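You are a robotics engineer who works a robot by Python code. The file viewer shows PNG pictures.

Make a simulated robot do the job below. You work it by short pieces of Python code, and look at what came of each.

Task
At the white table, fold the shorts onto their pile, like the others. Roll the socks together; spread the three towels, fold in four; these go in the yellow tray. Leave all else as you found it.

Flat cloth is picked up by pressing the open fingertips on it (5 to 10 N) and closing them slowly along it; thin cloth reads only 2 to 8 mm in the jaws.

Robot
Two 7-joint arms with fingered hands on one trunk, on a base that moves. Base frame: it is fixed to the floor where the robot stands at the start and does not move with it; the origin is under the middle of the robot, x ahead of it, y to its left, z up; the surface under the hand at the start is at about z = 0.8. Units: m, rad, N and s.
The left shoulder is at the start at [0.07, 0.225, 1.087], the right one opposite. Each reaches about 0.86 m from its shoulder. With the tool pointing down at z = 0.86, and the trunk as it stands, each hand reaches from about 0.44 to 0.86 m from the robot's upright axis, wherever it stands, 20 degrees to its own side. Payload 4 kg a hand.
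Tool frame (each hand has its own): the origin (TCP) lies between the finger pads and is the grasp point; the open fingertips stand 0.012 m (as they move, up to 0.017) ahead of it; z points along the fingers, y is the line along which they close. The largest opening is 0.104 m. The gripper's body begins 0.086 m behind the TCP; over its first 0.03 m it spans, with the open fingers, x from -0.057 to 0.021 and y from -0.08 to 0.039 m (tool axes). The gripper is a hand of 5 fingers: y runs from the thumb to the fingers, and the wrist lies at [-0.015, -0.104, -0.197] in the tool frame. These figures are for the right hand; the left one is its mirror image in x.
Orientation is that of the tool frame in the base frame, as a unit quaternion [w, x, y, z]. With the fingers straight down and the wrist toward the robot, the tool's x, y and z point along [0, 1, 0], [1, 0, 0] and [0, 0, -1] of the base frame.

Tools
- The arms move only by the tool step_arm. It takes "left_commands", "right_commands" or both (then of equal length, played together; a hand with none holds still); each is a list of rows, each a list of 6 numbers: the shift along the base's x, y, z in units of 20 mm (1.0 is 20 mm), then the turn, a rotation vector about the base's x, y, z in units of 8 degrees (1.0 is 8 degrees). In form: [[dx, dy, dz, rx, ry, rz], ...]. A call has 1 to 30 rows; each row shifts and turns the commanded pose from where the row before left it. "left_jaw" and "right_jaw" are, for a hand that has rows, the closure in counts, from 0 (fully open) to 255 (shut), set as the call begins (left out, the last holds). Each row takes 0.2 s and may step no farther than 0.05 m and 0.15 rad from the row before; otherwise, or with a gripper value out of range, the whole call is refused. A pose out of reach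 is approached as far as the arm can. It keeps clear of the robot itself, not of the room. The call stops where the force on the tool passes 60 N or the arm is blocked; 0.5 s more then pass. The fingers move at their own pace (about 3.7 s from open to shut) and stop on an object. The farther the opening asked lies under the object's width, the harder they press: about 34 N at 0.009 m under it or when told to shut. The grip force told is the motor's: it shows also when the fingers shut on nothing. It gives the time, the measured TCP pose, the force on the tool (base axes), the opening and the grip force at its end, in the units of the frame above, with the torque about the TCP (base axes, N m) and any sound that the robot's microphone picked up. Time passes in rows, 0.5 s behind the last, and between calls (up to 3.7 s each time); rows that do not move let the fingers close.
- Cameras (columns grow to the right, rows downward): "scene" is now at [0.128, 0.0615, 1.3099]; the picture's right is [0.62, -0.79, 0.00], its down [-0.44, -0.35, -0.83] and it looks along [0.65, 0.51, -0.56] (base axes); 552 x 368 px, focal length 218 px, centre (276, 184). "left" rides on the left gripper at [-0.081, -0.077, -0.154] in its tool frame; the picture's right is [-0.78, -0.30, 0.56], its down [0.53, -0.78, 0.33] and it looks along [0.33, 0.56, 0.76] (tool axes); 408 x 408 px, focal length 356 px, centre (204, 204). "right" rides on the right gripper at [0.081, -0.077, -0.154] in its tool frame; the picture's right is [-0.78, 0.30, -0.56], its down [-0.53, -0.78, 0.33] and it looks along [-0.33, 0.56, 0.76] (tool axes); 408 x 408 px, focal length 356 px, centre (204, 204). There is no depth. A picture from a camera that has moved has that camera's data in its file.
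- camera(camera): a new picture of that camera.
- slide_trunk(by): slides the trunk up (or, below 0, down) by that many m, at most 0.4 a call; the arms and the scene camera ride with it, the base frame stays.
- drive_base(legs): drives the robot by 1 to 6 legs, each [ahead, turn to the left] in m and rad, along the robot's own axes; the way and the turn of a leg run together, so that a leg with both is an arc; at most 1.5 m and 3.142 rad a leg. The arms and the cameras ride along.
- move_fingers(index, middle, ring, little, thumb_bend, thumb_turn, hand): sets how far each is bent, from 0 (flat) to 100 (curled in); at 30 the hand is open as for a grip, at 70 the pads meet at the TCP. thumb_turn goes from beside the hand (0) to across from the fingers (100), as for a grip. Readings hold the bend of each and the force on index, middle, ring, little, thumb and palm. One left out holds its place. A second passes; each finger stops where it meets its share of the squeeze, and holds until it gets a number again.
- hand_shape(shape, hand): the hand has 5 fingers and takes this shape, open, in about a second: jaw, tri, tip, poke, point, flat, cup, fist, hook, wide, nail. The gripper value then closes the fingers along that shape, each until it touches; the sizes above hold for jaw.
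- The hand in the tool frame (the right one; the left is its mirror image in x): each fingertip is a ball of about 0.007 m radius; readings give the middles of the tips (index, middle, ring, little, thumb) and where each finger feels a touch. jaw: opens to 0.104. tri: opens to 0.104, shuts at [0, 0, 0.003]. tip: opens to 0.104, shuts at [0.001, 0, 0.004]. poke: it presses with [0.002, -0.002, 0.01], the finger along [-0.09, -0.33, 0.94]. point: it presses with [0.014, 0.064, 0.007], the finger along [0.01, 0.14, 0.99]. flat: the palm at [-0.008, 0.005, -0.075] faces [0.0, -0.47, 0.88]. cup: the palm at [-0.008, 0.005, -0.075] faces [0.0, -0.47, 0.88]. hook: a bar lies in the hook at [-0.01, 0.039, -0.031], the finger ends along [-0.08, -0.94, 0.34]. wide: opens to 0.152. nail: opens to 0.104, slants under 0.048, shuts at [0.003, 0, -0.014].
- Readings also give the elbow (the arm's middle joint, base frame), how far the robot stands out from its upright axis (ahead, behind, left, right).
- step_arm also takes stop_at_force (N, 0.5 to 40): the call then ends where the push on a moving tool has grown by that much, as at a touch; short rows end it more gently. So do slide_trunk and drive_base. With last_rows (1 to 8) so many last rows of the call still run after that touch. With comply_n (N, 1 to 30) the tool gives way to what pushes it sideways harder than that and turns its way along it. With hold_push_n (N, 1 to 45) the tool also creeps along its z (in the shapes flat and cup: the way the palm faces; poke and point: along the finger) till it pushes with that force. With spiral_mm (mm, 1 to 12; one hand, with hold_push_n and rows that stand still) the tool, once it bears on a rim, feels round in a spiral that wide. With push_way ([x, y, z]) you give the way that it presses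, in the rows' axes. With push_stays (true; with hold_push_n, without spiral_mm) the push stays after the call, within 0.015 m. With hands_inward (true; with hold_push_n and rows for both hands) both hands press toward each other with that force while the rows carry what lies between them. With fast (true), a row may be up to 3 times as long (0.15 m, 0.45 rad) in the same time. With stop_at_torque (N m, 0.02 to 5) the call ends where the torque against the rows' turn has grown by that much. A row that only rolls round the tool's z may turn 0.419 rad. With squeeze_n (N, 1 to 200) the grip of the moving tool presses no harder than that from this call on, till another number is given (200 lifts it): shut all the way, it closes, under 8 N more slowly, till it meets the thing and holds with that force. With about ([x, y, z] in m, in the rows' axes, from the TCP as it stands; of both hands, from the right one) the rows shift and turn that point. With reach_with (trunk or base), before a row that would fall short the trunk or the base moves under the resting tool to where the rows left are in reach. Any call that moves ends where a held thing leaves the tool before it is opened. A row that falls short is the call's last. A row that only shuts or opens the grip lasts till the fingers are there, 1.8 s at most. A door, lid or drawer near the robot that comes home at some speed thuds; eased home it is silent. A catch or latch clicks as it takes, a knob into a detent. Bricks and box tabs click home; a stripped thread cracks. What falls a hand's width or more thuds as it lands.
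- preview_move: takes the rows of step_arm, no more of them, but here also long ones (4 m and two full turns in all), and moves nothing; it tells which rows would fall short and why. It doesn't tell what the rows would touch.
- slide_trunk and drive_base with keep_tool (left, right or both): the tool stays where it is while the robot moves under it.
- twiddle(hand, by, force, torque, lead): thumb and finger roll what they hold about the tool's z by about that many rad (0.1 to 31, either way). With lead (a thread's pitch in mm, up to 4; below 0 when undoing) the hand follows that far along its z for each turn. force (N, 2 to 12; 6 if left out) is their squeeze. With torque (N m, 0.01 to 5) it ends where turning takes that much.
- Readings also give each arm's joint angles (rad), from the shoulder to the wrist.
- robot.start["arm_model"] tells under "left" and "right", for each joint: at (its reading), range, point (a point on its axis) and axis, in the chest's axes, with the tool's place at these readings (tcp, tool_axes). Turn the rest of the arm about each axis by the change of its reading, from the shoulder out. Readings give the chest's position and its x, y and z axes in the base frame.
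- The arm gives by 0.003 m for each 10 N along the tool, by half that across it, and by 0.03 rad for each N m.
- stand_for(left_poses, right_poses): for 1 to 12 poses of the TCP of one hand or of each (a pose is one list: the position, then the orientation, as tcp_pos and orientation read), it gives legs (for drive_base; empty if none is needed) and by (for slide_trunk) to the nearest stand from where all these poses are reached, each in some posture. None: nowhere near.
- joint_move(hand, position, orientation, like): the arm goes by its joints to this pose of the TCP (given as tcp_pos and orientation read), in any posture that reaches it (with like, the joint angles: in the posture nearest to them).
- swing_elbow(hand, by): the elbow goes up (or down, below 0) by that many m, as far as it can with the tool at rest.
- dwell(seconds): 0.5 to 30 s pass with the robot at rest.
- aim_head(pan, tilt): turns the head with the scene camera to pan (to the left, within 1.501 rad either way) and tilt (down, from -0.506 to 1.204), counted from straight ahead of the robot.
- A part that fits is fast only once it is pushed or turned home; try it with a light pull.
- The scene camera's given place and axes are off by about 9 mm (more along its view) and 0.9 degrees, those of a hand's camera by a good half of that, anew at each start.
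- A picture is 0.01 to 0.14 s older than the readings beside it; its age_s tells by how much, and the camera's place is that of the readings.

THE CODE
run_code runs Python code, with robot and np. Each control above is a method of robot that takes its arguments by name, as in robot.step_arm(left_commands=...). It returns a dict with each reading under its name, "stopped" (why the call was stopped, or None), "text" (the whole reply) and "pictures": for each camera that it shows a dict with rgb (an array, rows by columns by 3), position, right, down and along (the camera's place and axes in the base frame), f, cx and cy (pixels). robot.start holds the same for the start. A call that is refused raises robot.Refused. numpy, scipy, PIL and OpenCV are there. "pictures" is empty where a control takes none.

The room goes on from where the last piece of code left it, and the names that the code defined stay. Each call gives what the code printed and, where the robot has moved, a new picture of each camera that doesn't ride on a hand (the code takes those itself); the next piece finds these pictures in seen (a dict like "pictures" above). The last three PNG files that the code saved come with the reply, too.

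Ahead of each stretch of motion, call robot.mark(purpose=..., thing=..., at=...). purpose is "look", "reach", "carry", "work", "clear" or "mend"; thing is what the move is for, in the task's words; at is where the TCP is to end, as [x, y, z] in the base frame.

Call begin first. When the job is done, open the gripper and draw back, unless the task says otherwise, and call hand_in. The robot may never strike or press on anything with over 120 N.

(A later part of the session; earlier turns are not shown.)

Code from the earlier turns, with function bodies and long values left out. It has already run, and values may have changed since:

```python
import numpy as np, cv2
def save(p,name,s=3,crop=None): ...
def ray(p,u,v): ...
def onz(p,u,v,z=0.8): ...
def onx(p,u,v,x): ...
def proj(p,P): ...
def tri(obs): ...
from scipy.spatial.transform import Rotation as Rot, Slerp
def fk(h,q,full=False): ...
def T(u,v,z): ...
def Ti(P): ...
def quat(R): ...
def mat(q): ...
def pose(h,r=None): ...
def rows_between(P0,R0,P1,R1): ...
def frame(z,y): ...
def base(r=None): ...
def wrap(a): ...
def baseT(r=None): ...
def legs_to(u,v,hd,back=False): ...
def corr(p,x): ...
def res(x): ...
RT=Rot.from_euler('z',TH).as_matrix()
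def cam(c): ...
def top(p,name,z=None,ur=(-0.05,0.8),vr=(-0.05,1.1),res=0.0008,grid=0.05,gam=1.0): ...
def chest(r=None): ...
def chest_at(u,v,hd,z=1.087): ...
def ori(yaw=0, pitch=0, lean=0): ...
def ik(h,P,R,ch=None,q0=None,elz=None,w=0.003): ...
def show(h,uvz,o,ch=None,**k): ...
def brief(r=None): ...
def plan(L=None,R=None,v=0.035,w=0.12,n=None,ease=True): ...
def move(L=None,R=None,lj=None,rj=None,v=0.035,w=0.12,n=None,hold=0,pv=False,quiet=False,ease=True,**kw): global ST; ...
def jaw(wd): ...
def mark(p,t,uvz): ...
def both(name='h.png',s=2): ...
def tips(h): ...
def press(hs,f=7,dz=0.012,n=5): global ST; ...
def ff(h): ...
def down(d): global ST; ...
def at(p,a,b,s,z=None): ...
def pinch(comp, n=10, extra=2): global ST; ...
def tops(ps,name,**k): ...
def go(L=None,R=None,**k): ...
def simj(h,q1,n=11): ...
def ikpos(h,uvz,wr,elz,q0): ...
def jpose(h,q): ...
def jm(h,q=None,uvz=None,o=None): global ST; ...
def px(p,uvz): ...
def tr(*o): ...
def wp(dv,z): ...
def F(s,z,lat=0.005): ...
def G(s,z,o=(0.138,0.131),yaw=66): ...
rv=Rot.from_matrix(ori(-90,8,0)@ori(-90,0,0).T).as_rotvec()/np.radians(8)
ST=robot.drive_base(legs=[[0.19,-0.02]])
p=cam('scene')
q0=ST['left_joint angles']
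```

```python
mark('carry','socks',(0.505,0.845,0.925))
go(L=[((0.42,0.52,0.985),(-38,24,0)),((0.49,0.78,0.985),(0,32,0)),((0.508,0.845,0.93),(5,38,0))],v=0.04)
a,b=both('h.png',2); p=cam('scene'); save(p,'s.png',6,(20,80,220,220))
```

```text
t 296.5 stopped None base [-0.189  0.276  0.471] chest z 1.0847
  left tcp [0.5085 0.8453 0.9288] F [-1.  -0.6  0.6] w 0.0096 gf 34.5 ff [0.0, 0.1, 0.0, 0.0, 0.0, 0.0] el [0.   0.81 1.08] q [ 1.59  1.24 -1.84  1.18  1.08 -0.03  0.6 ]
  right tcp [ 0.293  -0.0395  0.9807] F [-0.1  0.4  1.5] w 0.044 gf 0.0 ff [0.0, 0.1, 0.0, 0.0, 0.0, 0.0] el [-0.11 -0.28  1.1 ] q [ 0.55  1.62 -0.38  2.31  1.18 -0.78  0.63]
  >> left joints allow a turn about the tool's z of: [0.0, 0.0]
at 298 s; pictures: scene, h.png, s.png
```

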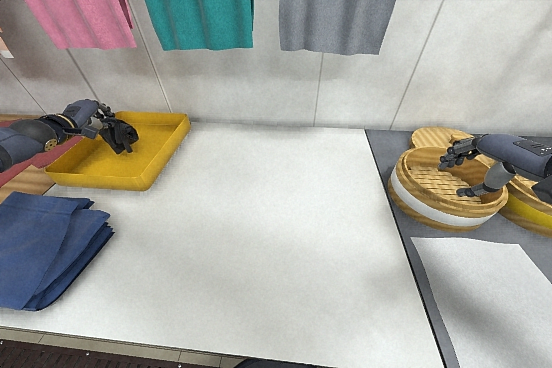

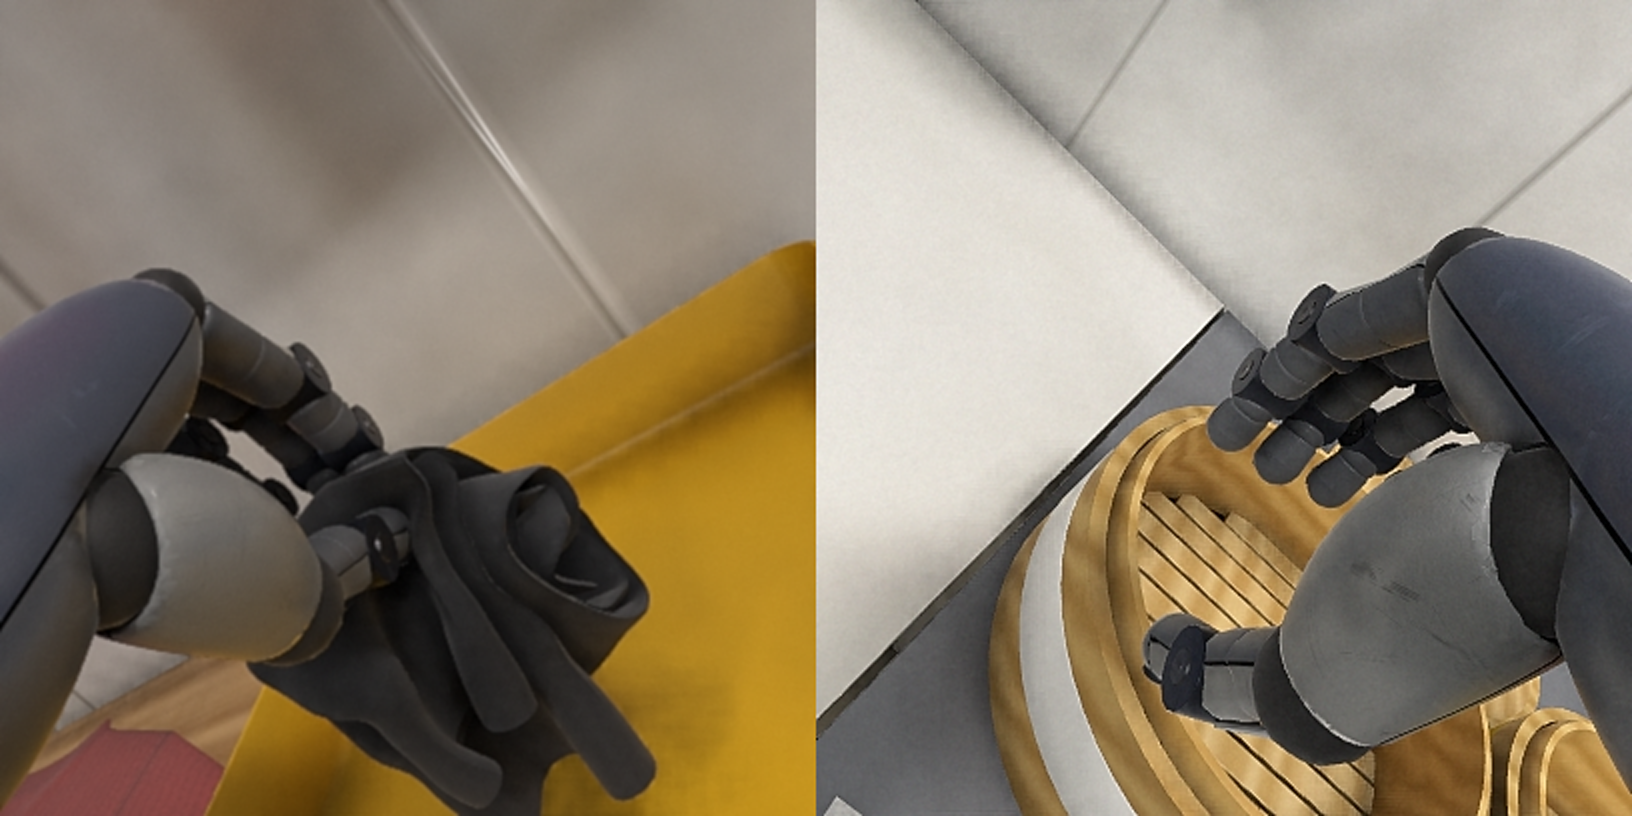

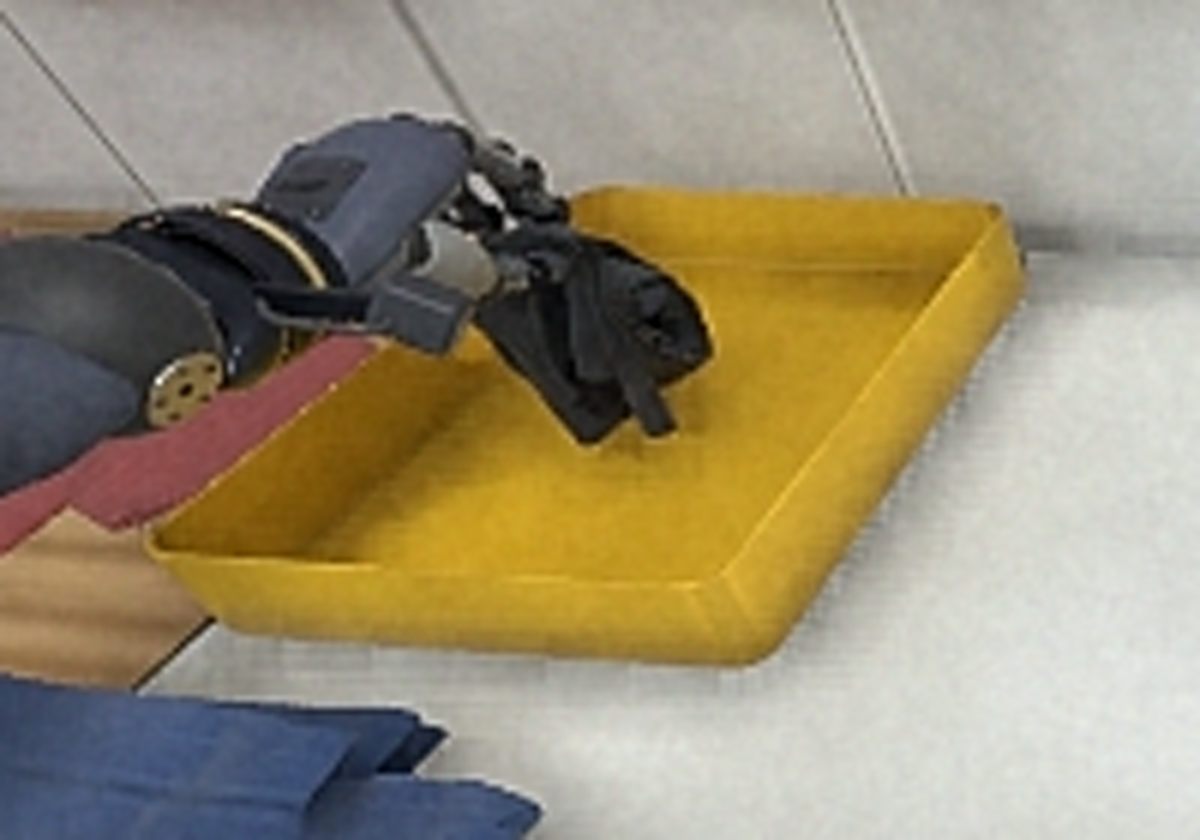

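```python
mark('carry','socks',(0.418,0.84,0.845))
go(L=[((0.495,0.845,0.897),(5,35,0)),((0.458,0.843,0.874),(5,32,0)),((0.418,0.84,0.846),(5,24,0))],v=0.013)
a,b=both('h.png',2); p=cam('scene'); save(p,'s.png',6,(20,80,220,220))
```

```text
t 300.1 stopped None base [-0.189  0.276  0.471] chest z 1.0856
  left tcp [0.4186 0.84   0.846 ] F [-0.7 -1.4  0.2] w 0.0096 gf 34.0 ff [0.0, 0.1, 0.0, 0.0, 0.0, 0.1] el [-0.05  0.82  1.09] q [ 1.72  1.4  -2.1   1.4   1.35 -0.15  0.36]
  right tcp [ 0.293  -0.0395  0.9808] F [0.9 1.3 2.9] w 0.044 gf 0.1 ff [0.1, 0.1, 0.0, 0.0, 0.0, 0.0] el [-0.11 -0.28  1.1 ] q [ 0.57  1.62 -0.41  2.31  1.18 -0.79  0.63]
  >> left joints allow a turn about the tool's z of: [0.0, 0.0]
at 302 s; pictures: scene, h.png, s.png
```

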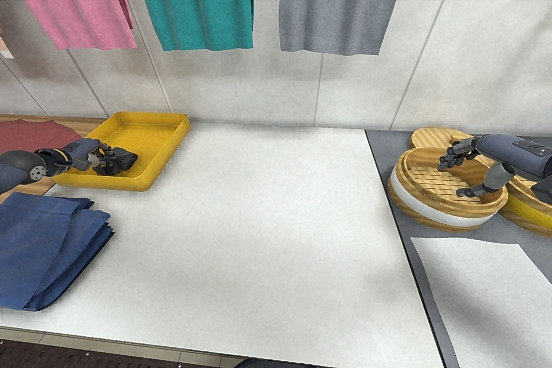

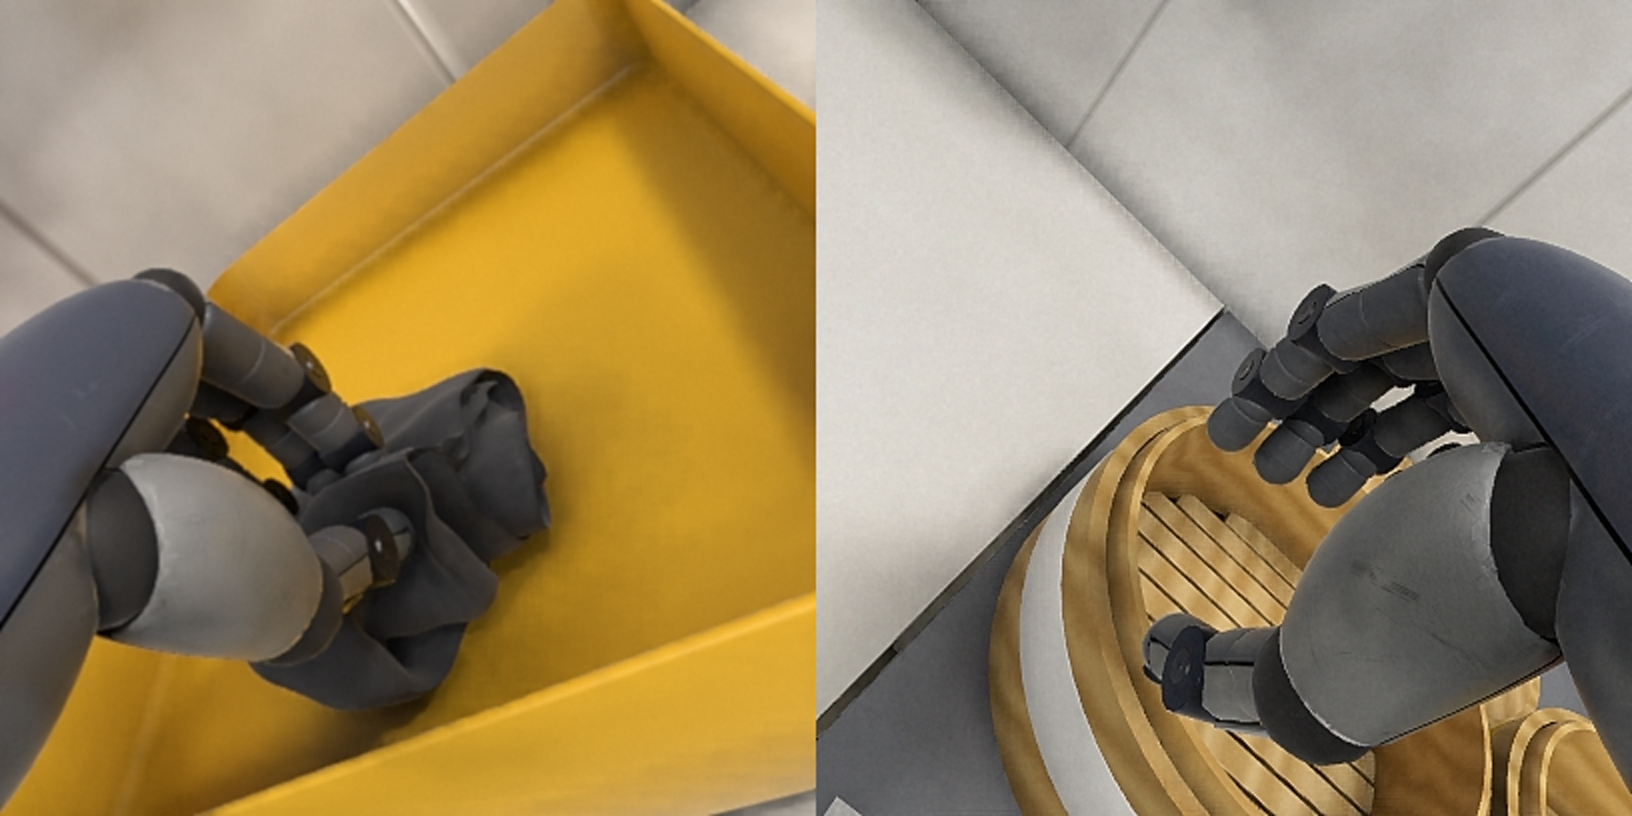

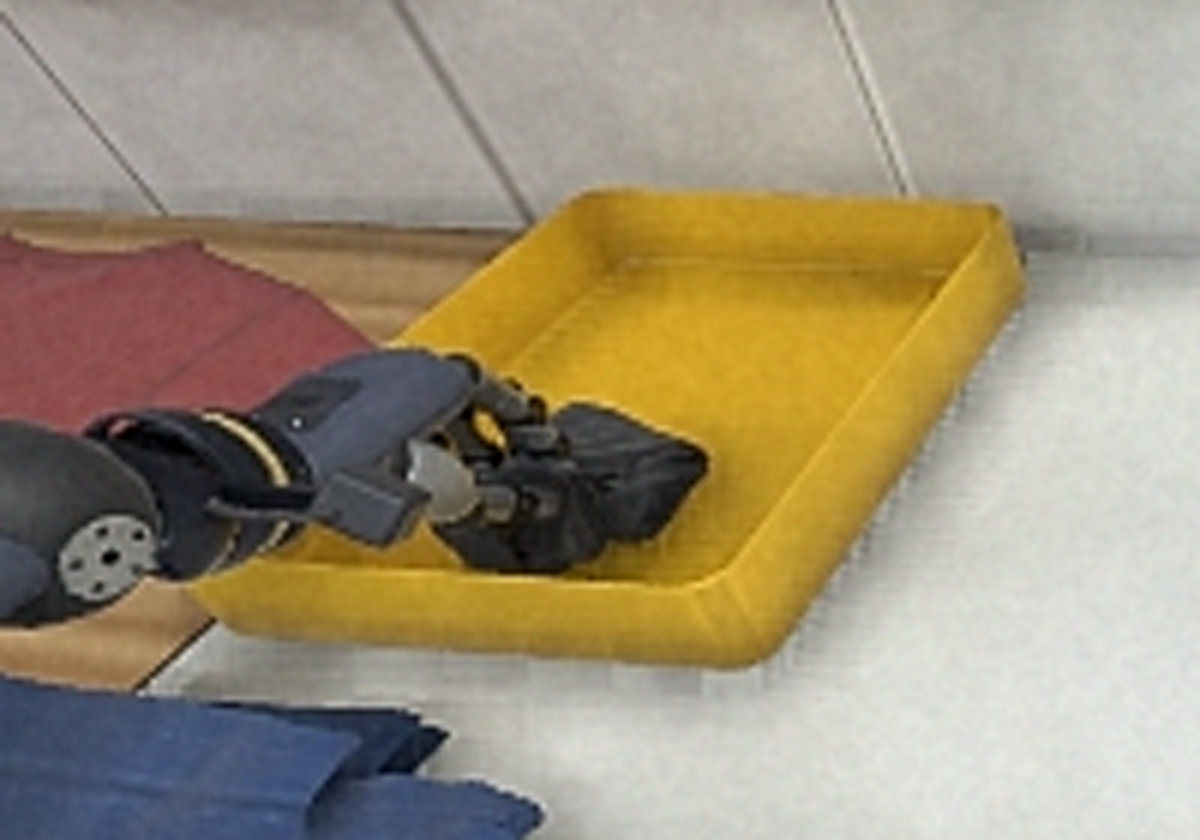

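```python
mark('clear','socks',(0.37,0.80,0.94))
go(L=[((0.421,0.84,0.853),(5,21,0))],lj=jaw(0.04),n=6,quiet=True)
go(L=[((0.408,0.838,0.885),(3,18,0)),((0.385,0.80,0.94),(-5,15,0))],v=0.025)
a,b=both('h.png',2); p=cam('scene'); save(p,'s.png',6,(20,80,220,220))
```

```text
t 305.3 stopped None base [-0.189  0.276  0.471] chest z 1.0856
  left tcp [0.3841 0.7998 0.9406] F [-1.7 -0.4  0.9] w 0.0403 gf 0.0 ff [0.1, 0.0, 0.0, 0.0, 0.1, 0.0] el [-0.08  0.83  1.09] q [ 1.92  1.49 -1.91  1.52  1.71 -0.68 -0.12]
  right tcp [ 0.293  -0.0394  0.9808] F [0.8 1.2 2.8] w 0.044 gf 0.1 ff [0.0, 0.1, 0.0, 0.0, 0.0, 0.0] el [-0.11 -0.28  1.1 ] q [ 0.57  1.62 -0.41  2.31  1.18 -0.79  0.63]
  >> left joints allow a turn about the tool's z of: [1.745, -3.316]
at 305 s; pictures: scene, h.png, s.png
```

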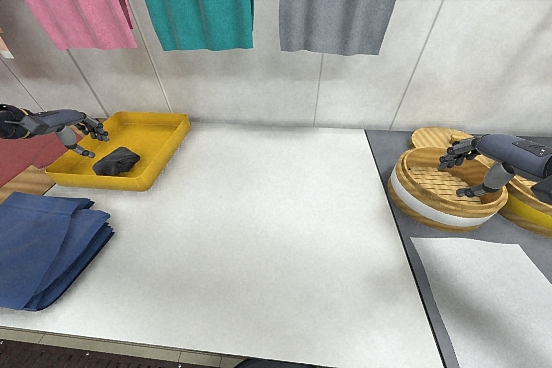

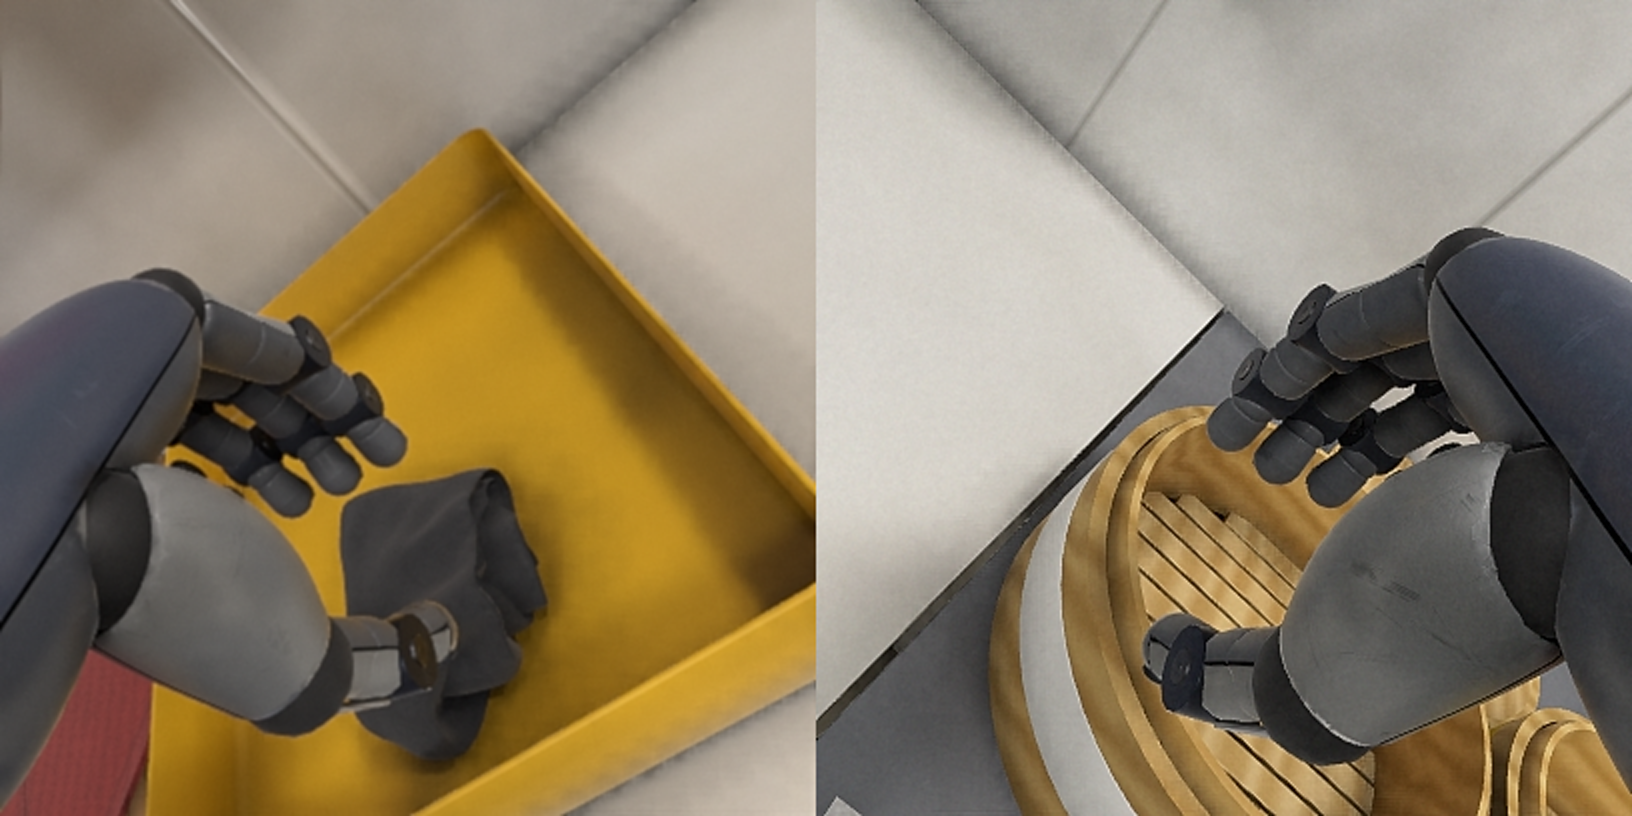

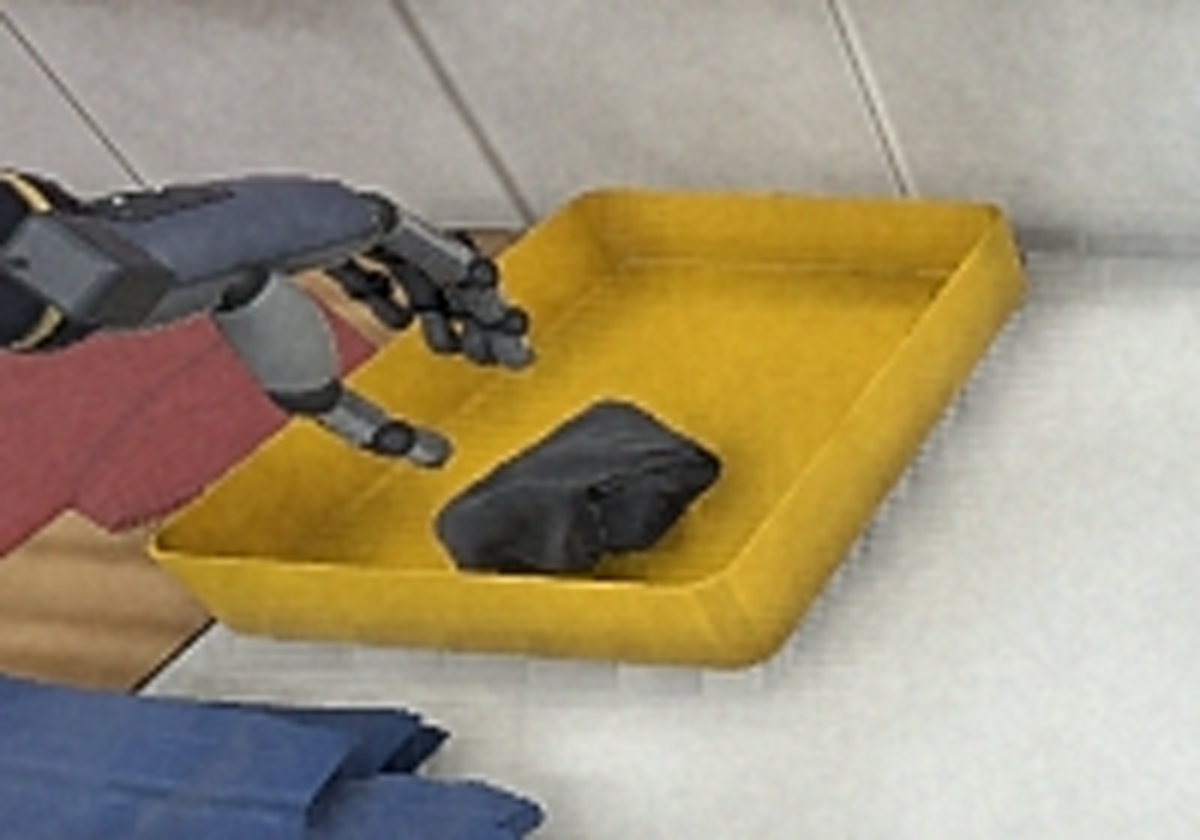

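```python
tops([p,a],'t.png',z=0.835,ur=(0.33,0.6),vr=(0.7,1.0),res=0.0005,gam=0.6,grid=0.02)
print(tr((p,20*6+720,80*6+466,6),(a,495,472,2)),tr((p,20*6+610,80*6+402,6),(a,348,505,2)), tr((p,20*6+470,80*6+560,6),(a,440,757,2)))
def onu(p,a,b,s,u):
    d=ray(p,a/s,b/s); o=np.array(p['position']); 
    d=d[1] if isinstance(d,tuple) else d
    n=RT[:,0]; t=(u-Ti(o)[0])/(d@n); return Ti(o+t*d).round(3)
save(p,'s.png',5,(130,0,410,80))
```

```text
(array([0.497, 0.805, 0.81 ]), np.float64(0.2)) (array([0.532, 0.887, 0.823]), np.float64(1.1)) (array([0.373, 0.855, 0.843]), np.float64(6.9))
at 305 s; pictures: t.png, s.png
```

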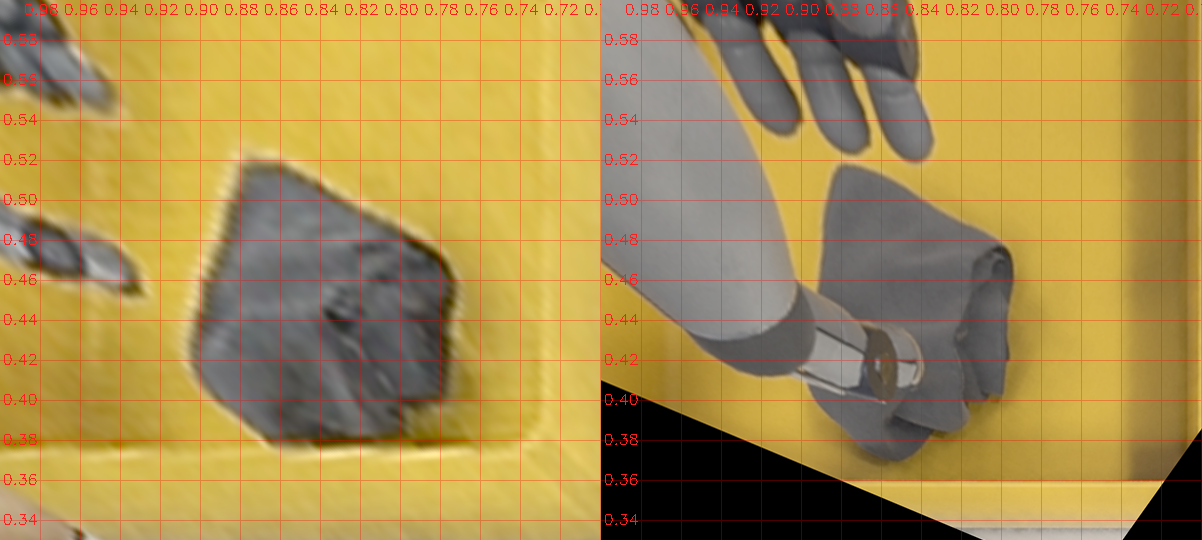

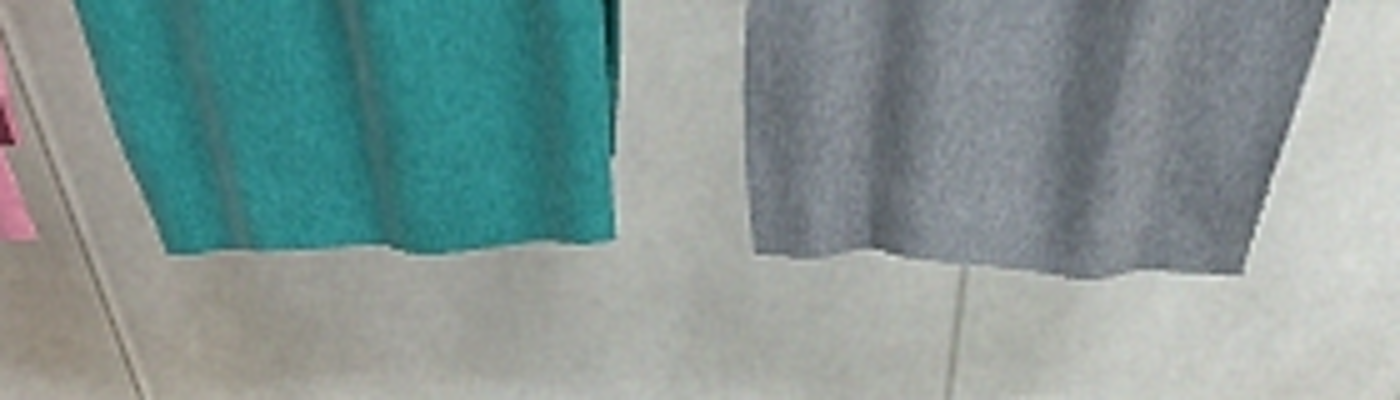

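```python
mark('reach','socks',(0.487,0.85,0.82))
ST=robot.move_fingers(index=30,middle=30,ring=30,little=25,thumb_bend=15,thumb_turn=5,hand='left')
print(np.round(ST['left_fingertips'],3))
a=cam('left'); save(a,'a.png',2)
```

```text
[[-0.006  0.058  0.003]
 [ 0.011  0.059  0.004]
 [ 0.028  0.061  0.001]
 [ 0.044  0.059 -0.021]
 [-0.098 -0.052 -0.056]]
at 307 s; pictures: scene, a.png
```

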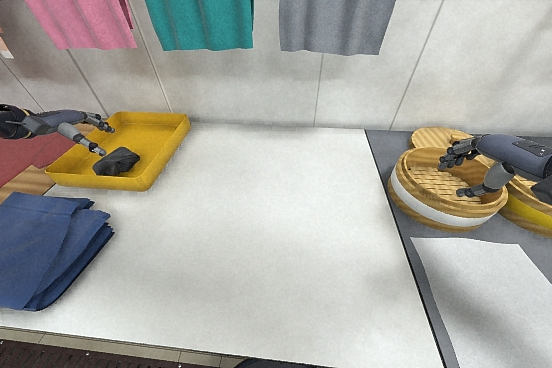

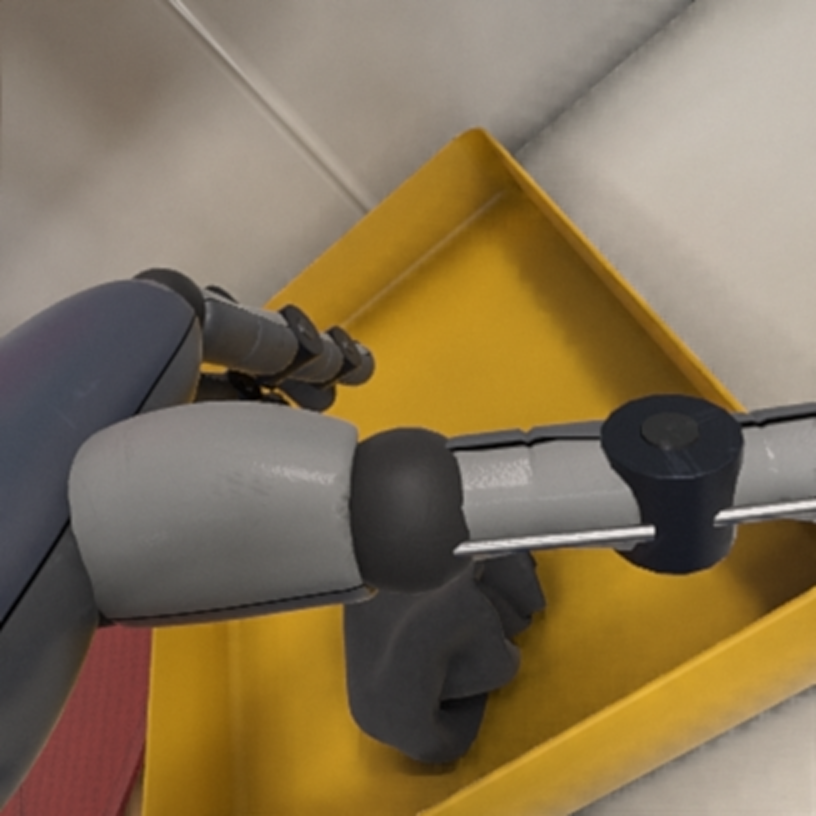

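```python
go(L=[((0.465,0.84,0.895),(0,9,0)),((0.489,0.848,0.855),(0,6,0)),((0.487,0.848,0.823),(0,5,0))],v=0.025,quiet=True)
mark('work','socks',(0.39,0.846,0.823))
go(L=[((0.392,0.846,0.823),(0,4,0))],v=0.011)
a=cam('left'); save(a,'a.png',2); p=cam('scene'); save(p,'s.png',6,(20,80,220,220))
print(at(p,20*6+152,80*6+543,6,z=0.858), at(p,20*6+712,80*6+585,6,z=0.858))
```

```text
t 312.1 stopped None base [-0.189  0.276  0.471] chest z 1.0853
  left tcp [0.3926 0.8454 0.8231] F [-0.4  0.1  1.7] w 0.15 gf 0.0 ff [0.1, 0.1, 0.1, 0.0, 0.0, 0.0] el [-0.02  0.81  1.09] q [ 1.72  1.31 -2.04  1.22  1.88 -0.58 -0.22]
  right tcp [ 0.293  -0.0395  0.9807] F [0.9 1.  2.7] w 0.044 gf 0.1 ff [0.0, 0.1, 0.0, 0.1, 0.1, 0.1] el [-0.11 -0.28  1.1 ] q [ 0.57  1.62 -0.41  2.31  1.18 -0.79  0.63]
  >> left joints allow a turn about the tool's z of: [0.873, 0.0]
[0.361 0.998 0.858] [0.356 0.707 0.858]
at 312 s; pictures: scene, a.png, s.png
```

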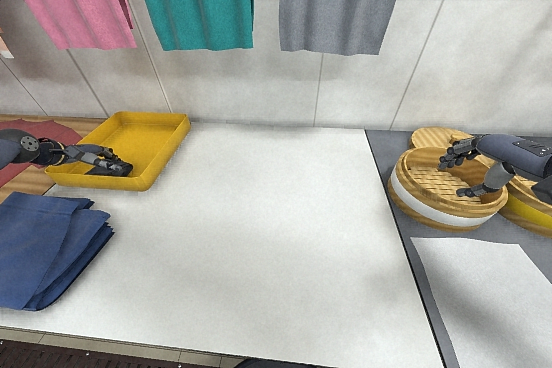

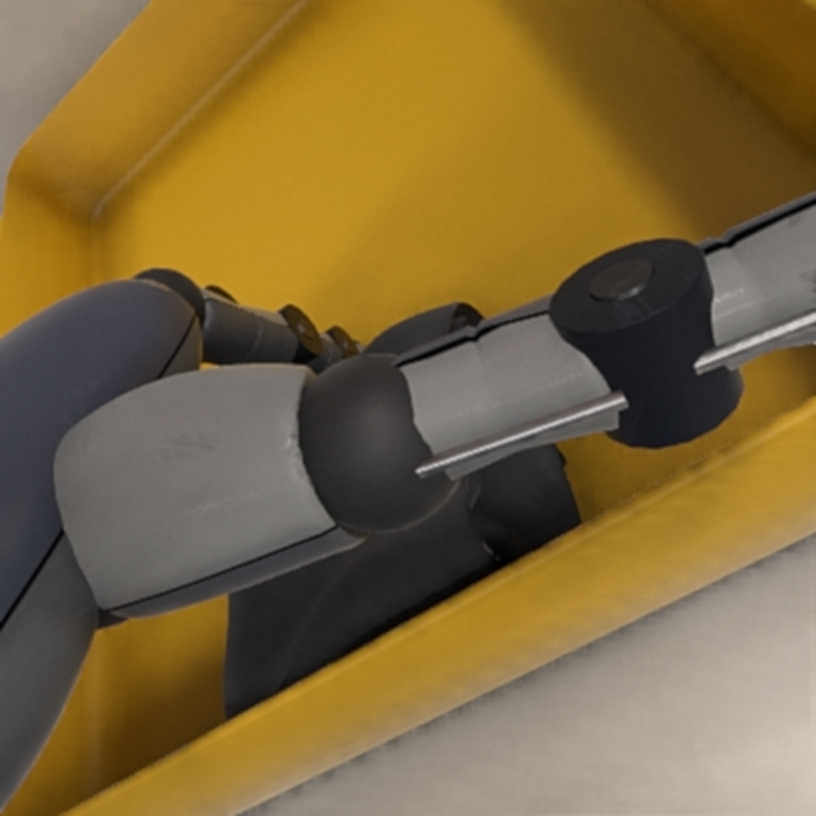

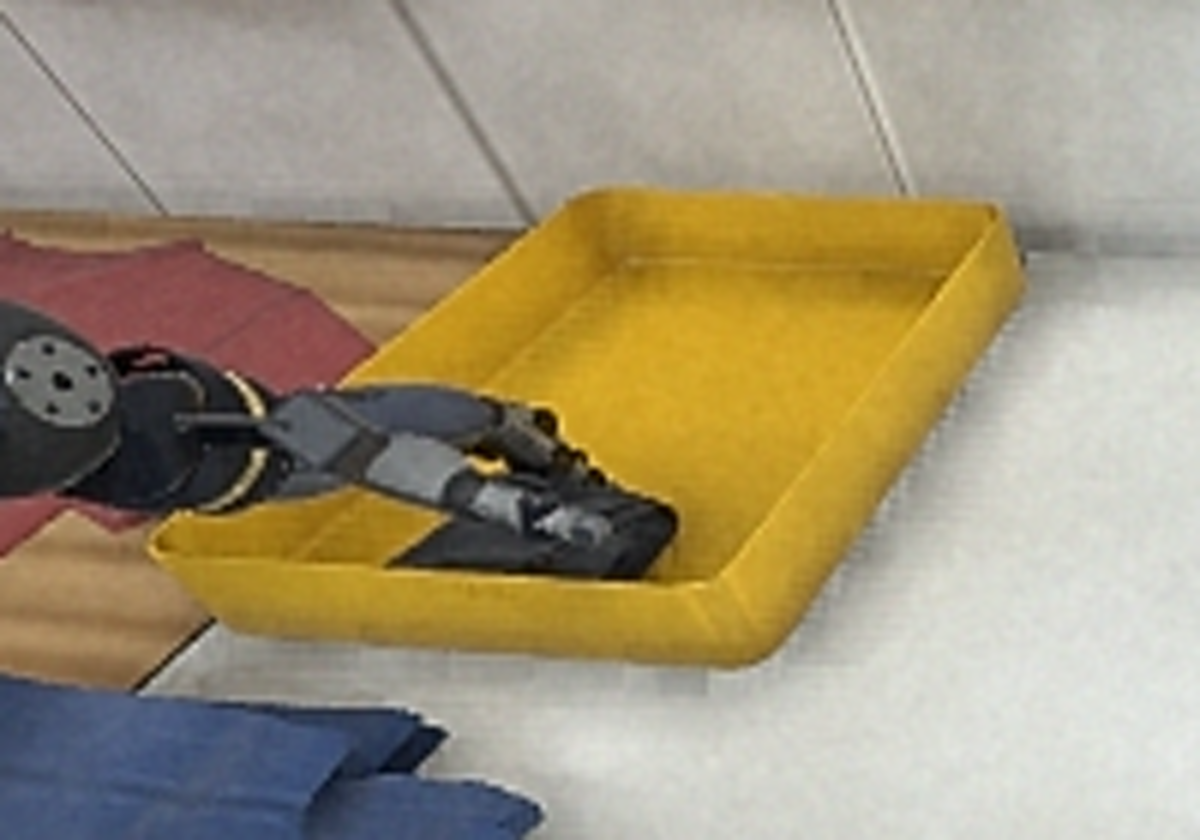

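```python
go(L=[((0.381,0.846,0.823),None)],n=3,quiet=True)
mark('clear','socks',(0.37,0.79,0.95))
go(L=[((0.392,0.846,0.85),(0,5,0)),((0.395,0.84,0.89),(0,8,0))],v=0.018,quiet=True)
go(L=[((0.37,0.79,0.95),(-8,14,0))],v=0.025,lj=jaw(0.08))
a=cam('left'); save(a,'a.png',2); p=cam('scene'); save(p,'s.png',6,(20,80,220,220))
tops([p,a],'t.png',z=0.835,ur=(0.33,0.6),vr=(0.7,1.0),res=0.0005,gam=0.6,grid=0.02)
```

```text
t 315.9 stopped None base [-0.189  0.276  0.471] chest z 1.0853
  left tcp [0.3704 0.7895 0.9502] F [-0.6 -0.8  0.2] w 0.0797 gf 0.1 ff [0.0, 0.0, 0.0, 0.1, 0.0, 0.0] el [-0.09  0.83  1.09] q [ 1.92  1.52 -1.87  1.56  1.71 -0.74 -0.15]
  right tcp [ 0.2929 -0.0395  0.9808] F [1.  1.2 2.4] w 0.044 gf 0.1 ff [0.0, 0.0, 0.0, 0.0, 0.0, 0.0] el [-0.11 -0.28  1.1 ] q [ 0.57  1.62 -0.41  2.31  1.18 -0.79  0.63]
  >> left joints allow a turn about the tool's z of: [1.92, -3.316]
at 316 s; pictures: scene, a.png, s.png, t.png
```

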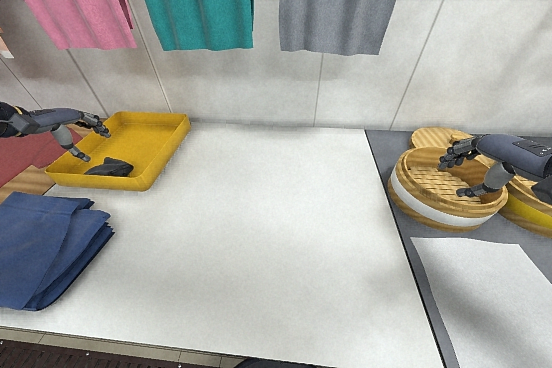

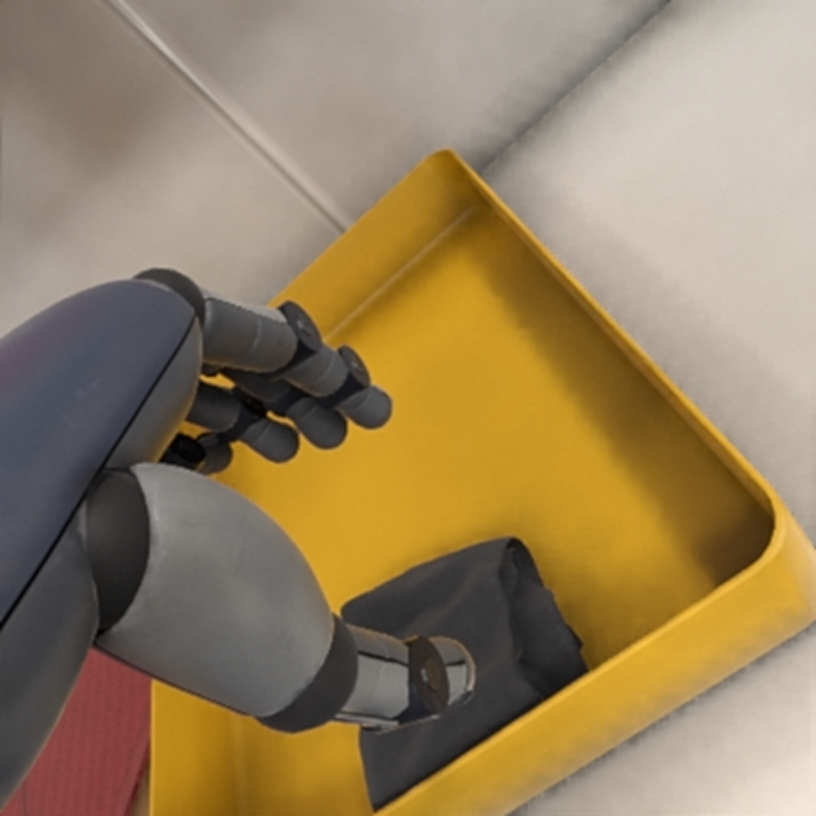

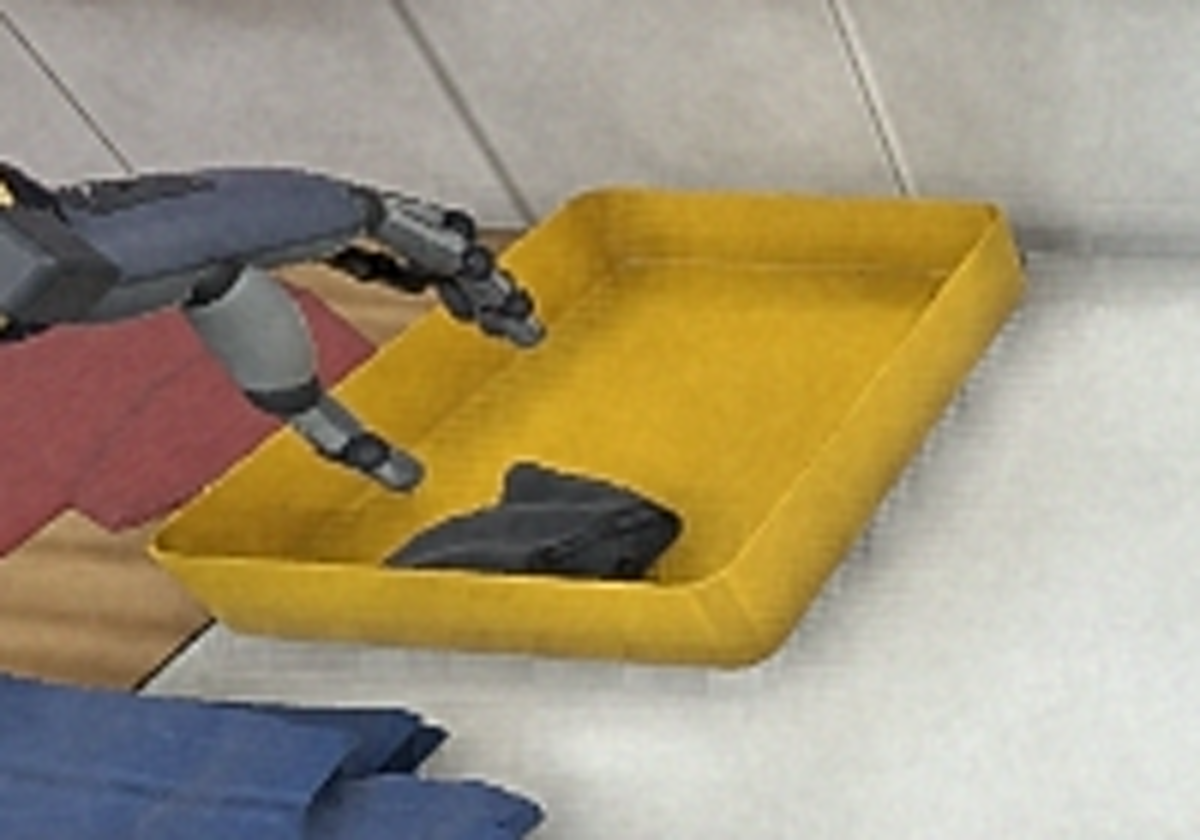

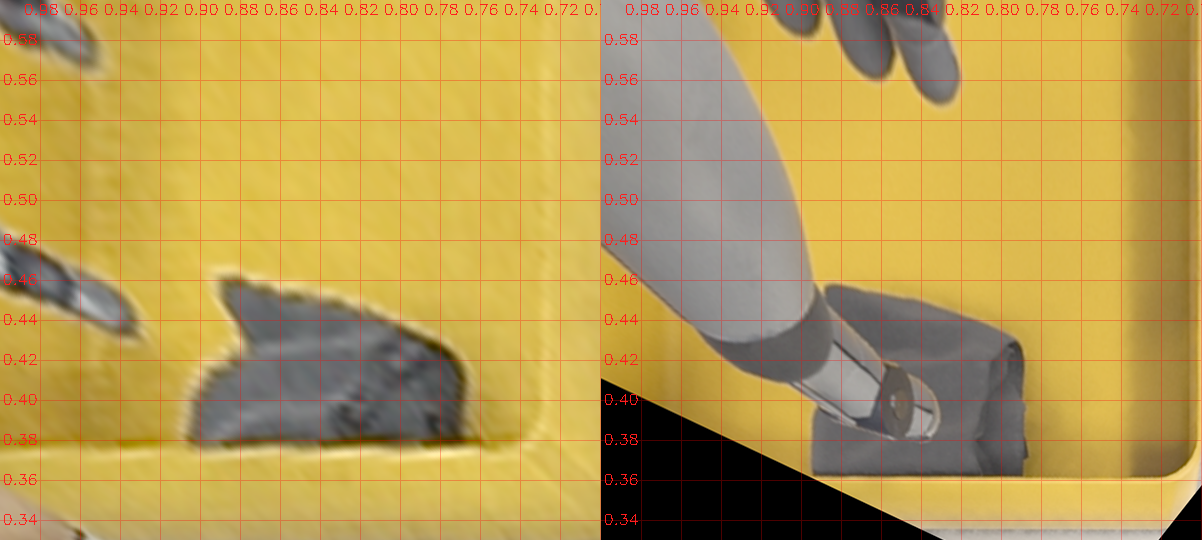

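```python
def oh(h,pitch,al=13,yaw=0):
    s=1 if h=='left' else -1
    return ori(yaw,pitch,0)@Rot.from_euler('y',-s*al,degrees=True).as_matrix()
for h in ('left','right'):
    R=oh(h,0); print(h,(RT.T@R@np.array([0,0,-0.154])).round(3))
def track(h,path,ch=None,q0=None,n=8,elz=None,pr=True):
    q=np.array(q0 if q0 is not None else ST[h+'_joint angles']); P0,R0=path[0]; out=[]
    for (P1,R1) in path[1:]:
        sl=Slerp([0,1],Rot.from_matrix([R0,R1]))
        for s in np.linspace(0,1,n+1)[1:]:
            q,e,el,wr=ik(h,P0+(P1-P0)*s,sl(s).as_matrix(),ch,q0=q,elz=elz,w=0.02)
        if pr: print(h,Ti(P1).round(2),'q',q.round(2),'err %.3f'%e,'el',el.round(2),'wr',wr.round(2))
        P0,R0=P1,R1
    return q
for h,v in (('left',0.29),('right',0.105)):
    path=[pose(h)]+[(T(*a),oh(h,pt)) for a,pt in [((0.42,v+(0.15 if h=='left' else -0.05),0.99),40),((0.5,v,1.04),65),((0.54,v,1.1),90),((0.575,v,1.17),110),((0.45,v,1.25),90),((0.5,v,1.32),60),((0.5,v,1.32),40)]]
    track(h,path)
```

```text
left [0.    0.035 0.15 ]
right [-0.    -0.035  0.15 ]
left [0.42 0.44 0.99] q [ 1.59  1.05 -1.67  2.15  0.18 -0.91  1.69] err 0.000 el [0.06 0.76 1.09] wr [0.22 0.5  1.07]
left [0.5  0.29 1.04] q [ 1.46  0.52 -1.62  1.79 -0.4  -1.12  1.88] err 0.000 el [0.17 0.64 1.06] wr [0.28 0.35 1.03]
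left [0.54 0.29 1.1 ] q [ 1.44  0.42 -1.66  1.48 -0.96 -1.12  2.19] err 0.000 el [0.19 0.61 1.05] wr [0.35 0.35 1.  ]
left [0.57 0.29 1.17] q [ 1.49  0.25 -1.7   1.03 -1.29 -1.22  2.52] err 0.000 el [0.2  0.55 1.06] wr [0.43 0.35 1.01]
left [0.45 0.29 1.25] q [ 1.71  0.55 -1.56  1.88 -0.55 -1.18  1.84] err 0.000 el [0.17 0.64 1.13] wr [0.26 0.35 1.15]
left [0.5  0.29 1.32] q [ 2.03  0.45 -1.47  1.54  0.46 -0.98  1.42] err 0.000 el [0.15 0.61 1.23] wr [0.28 0.35 1.32]
left [0.5  0.29 1.32] q [ 2.12  0.35 -1.42  1.27  0.98 -1.08  1.09] err 0.000 el [0.15 0.58 1.26] wr [0.3  0.35 1.4 ]
right [0.42 0.05 0.99] q [ 0.69  0.88 -0.53  2.15  0.37 -1.    0.93] err 0.000 el [ 0.03 -0.21  0.92] wr [ 0.22 -0.    1.07]
right [0.5  0.1  1.04] q [ 0.68  0.54 -0.52  1.89 -0.19 -0.61  0.96] err 0.000 el [ 0.08 -0.12  0.87] wr [0.28 0.05 1.03]
right [0.54 0.1  1.1 ] q [ 0.64  0.13 -0.16  1.59 -0.64  0.04  0.9 ] err 0.000 el [0.09 0.   0.83] wr [0.35 0.05 1.  ]
right [0.57 0.11 1.17] q [ 0.88 -0.1   0.14  1.16 -0.61  0.61  0.57] err 0.000 el [0.15 0.07 0.89] wr [0.43 0.05 1.01]
right [0.45 0.1  1.25] q [ 0.89  0.46 -0.39  1.98 -0.24 -0.54  0.84] err 0.000 el [ 0.13 -0.1   0.91] wr [0.26 0.05 1.15]
right [0.5  0.1  1.32] q [ 1.47  0.46 -0.56  1.62  0.43 -1.09  0.62] err 0.000 el [ 0.18 -0.1   1.07] wr [0.28 0.05 1.32]
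right [0.5  0.1  1.32] q [ 1.68  0.37 -0.58  1.36  0.65 -1.39  0.54] err 0.000 el [ 0.19 -0.07  1.13] wr [0.3  0.05 1.4 ]
at 316 s; pictures: none, as the robot has not moved
```

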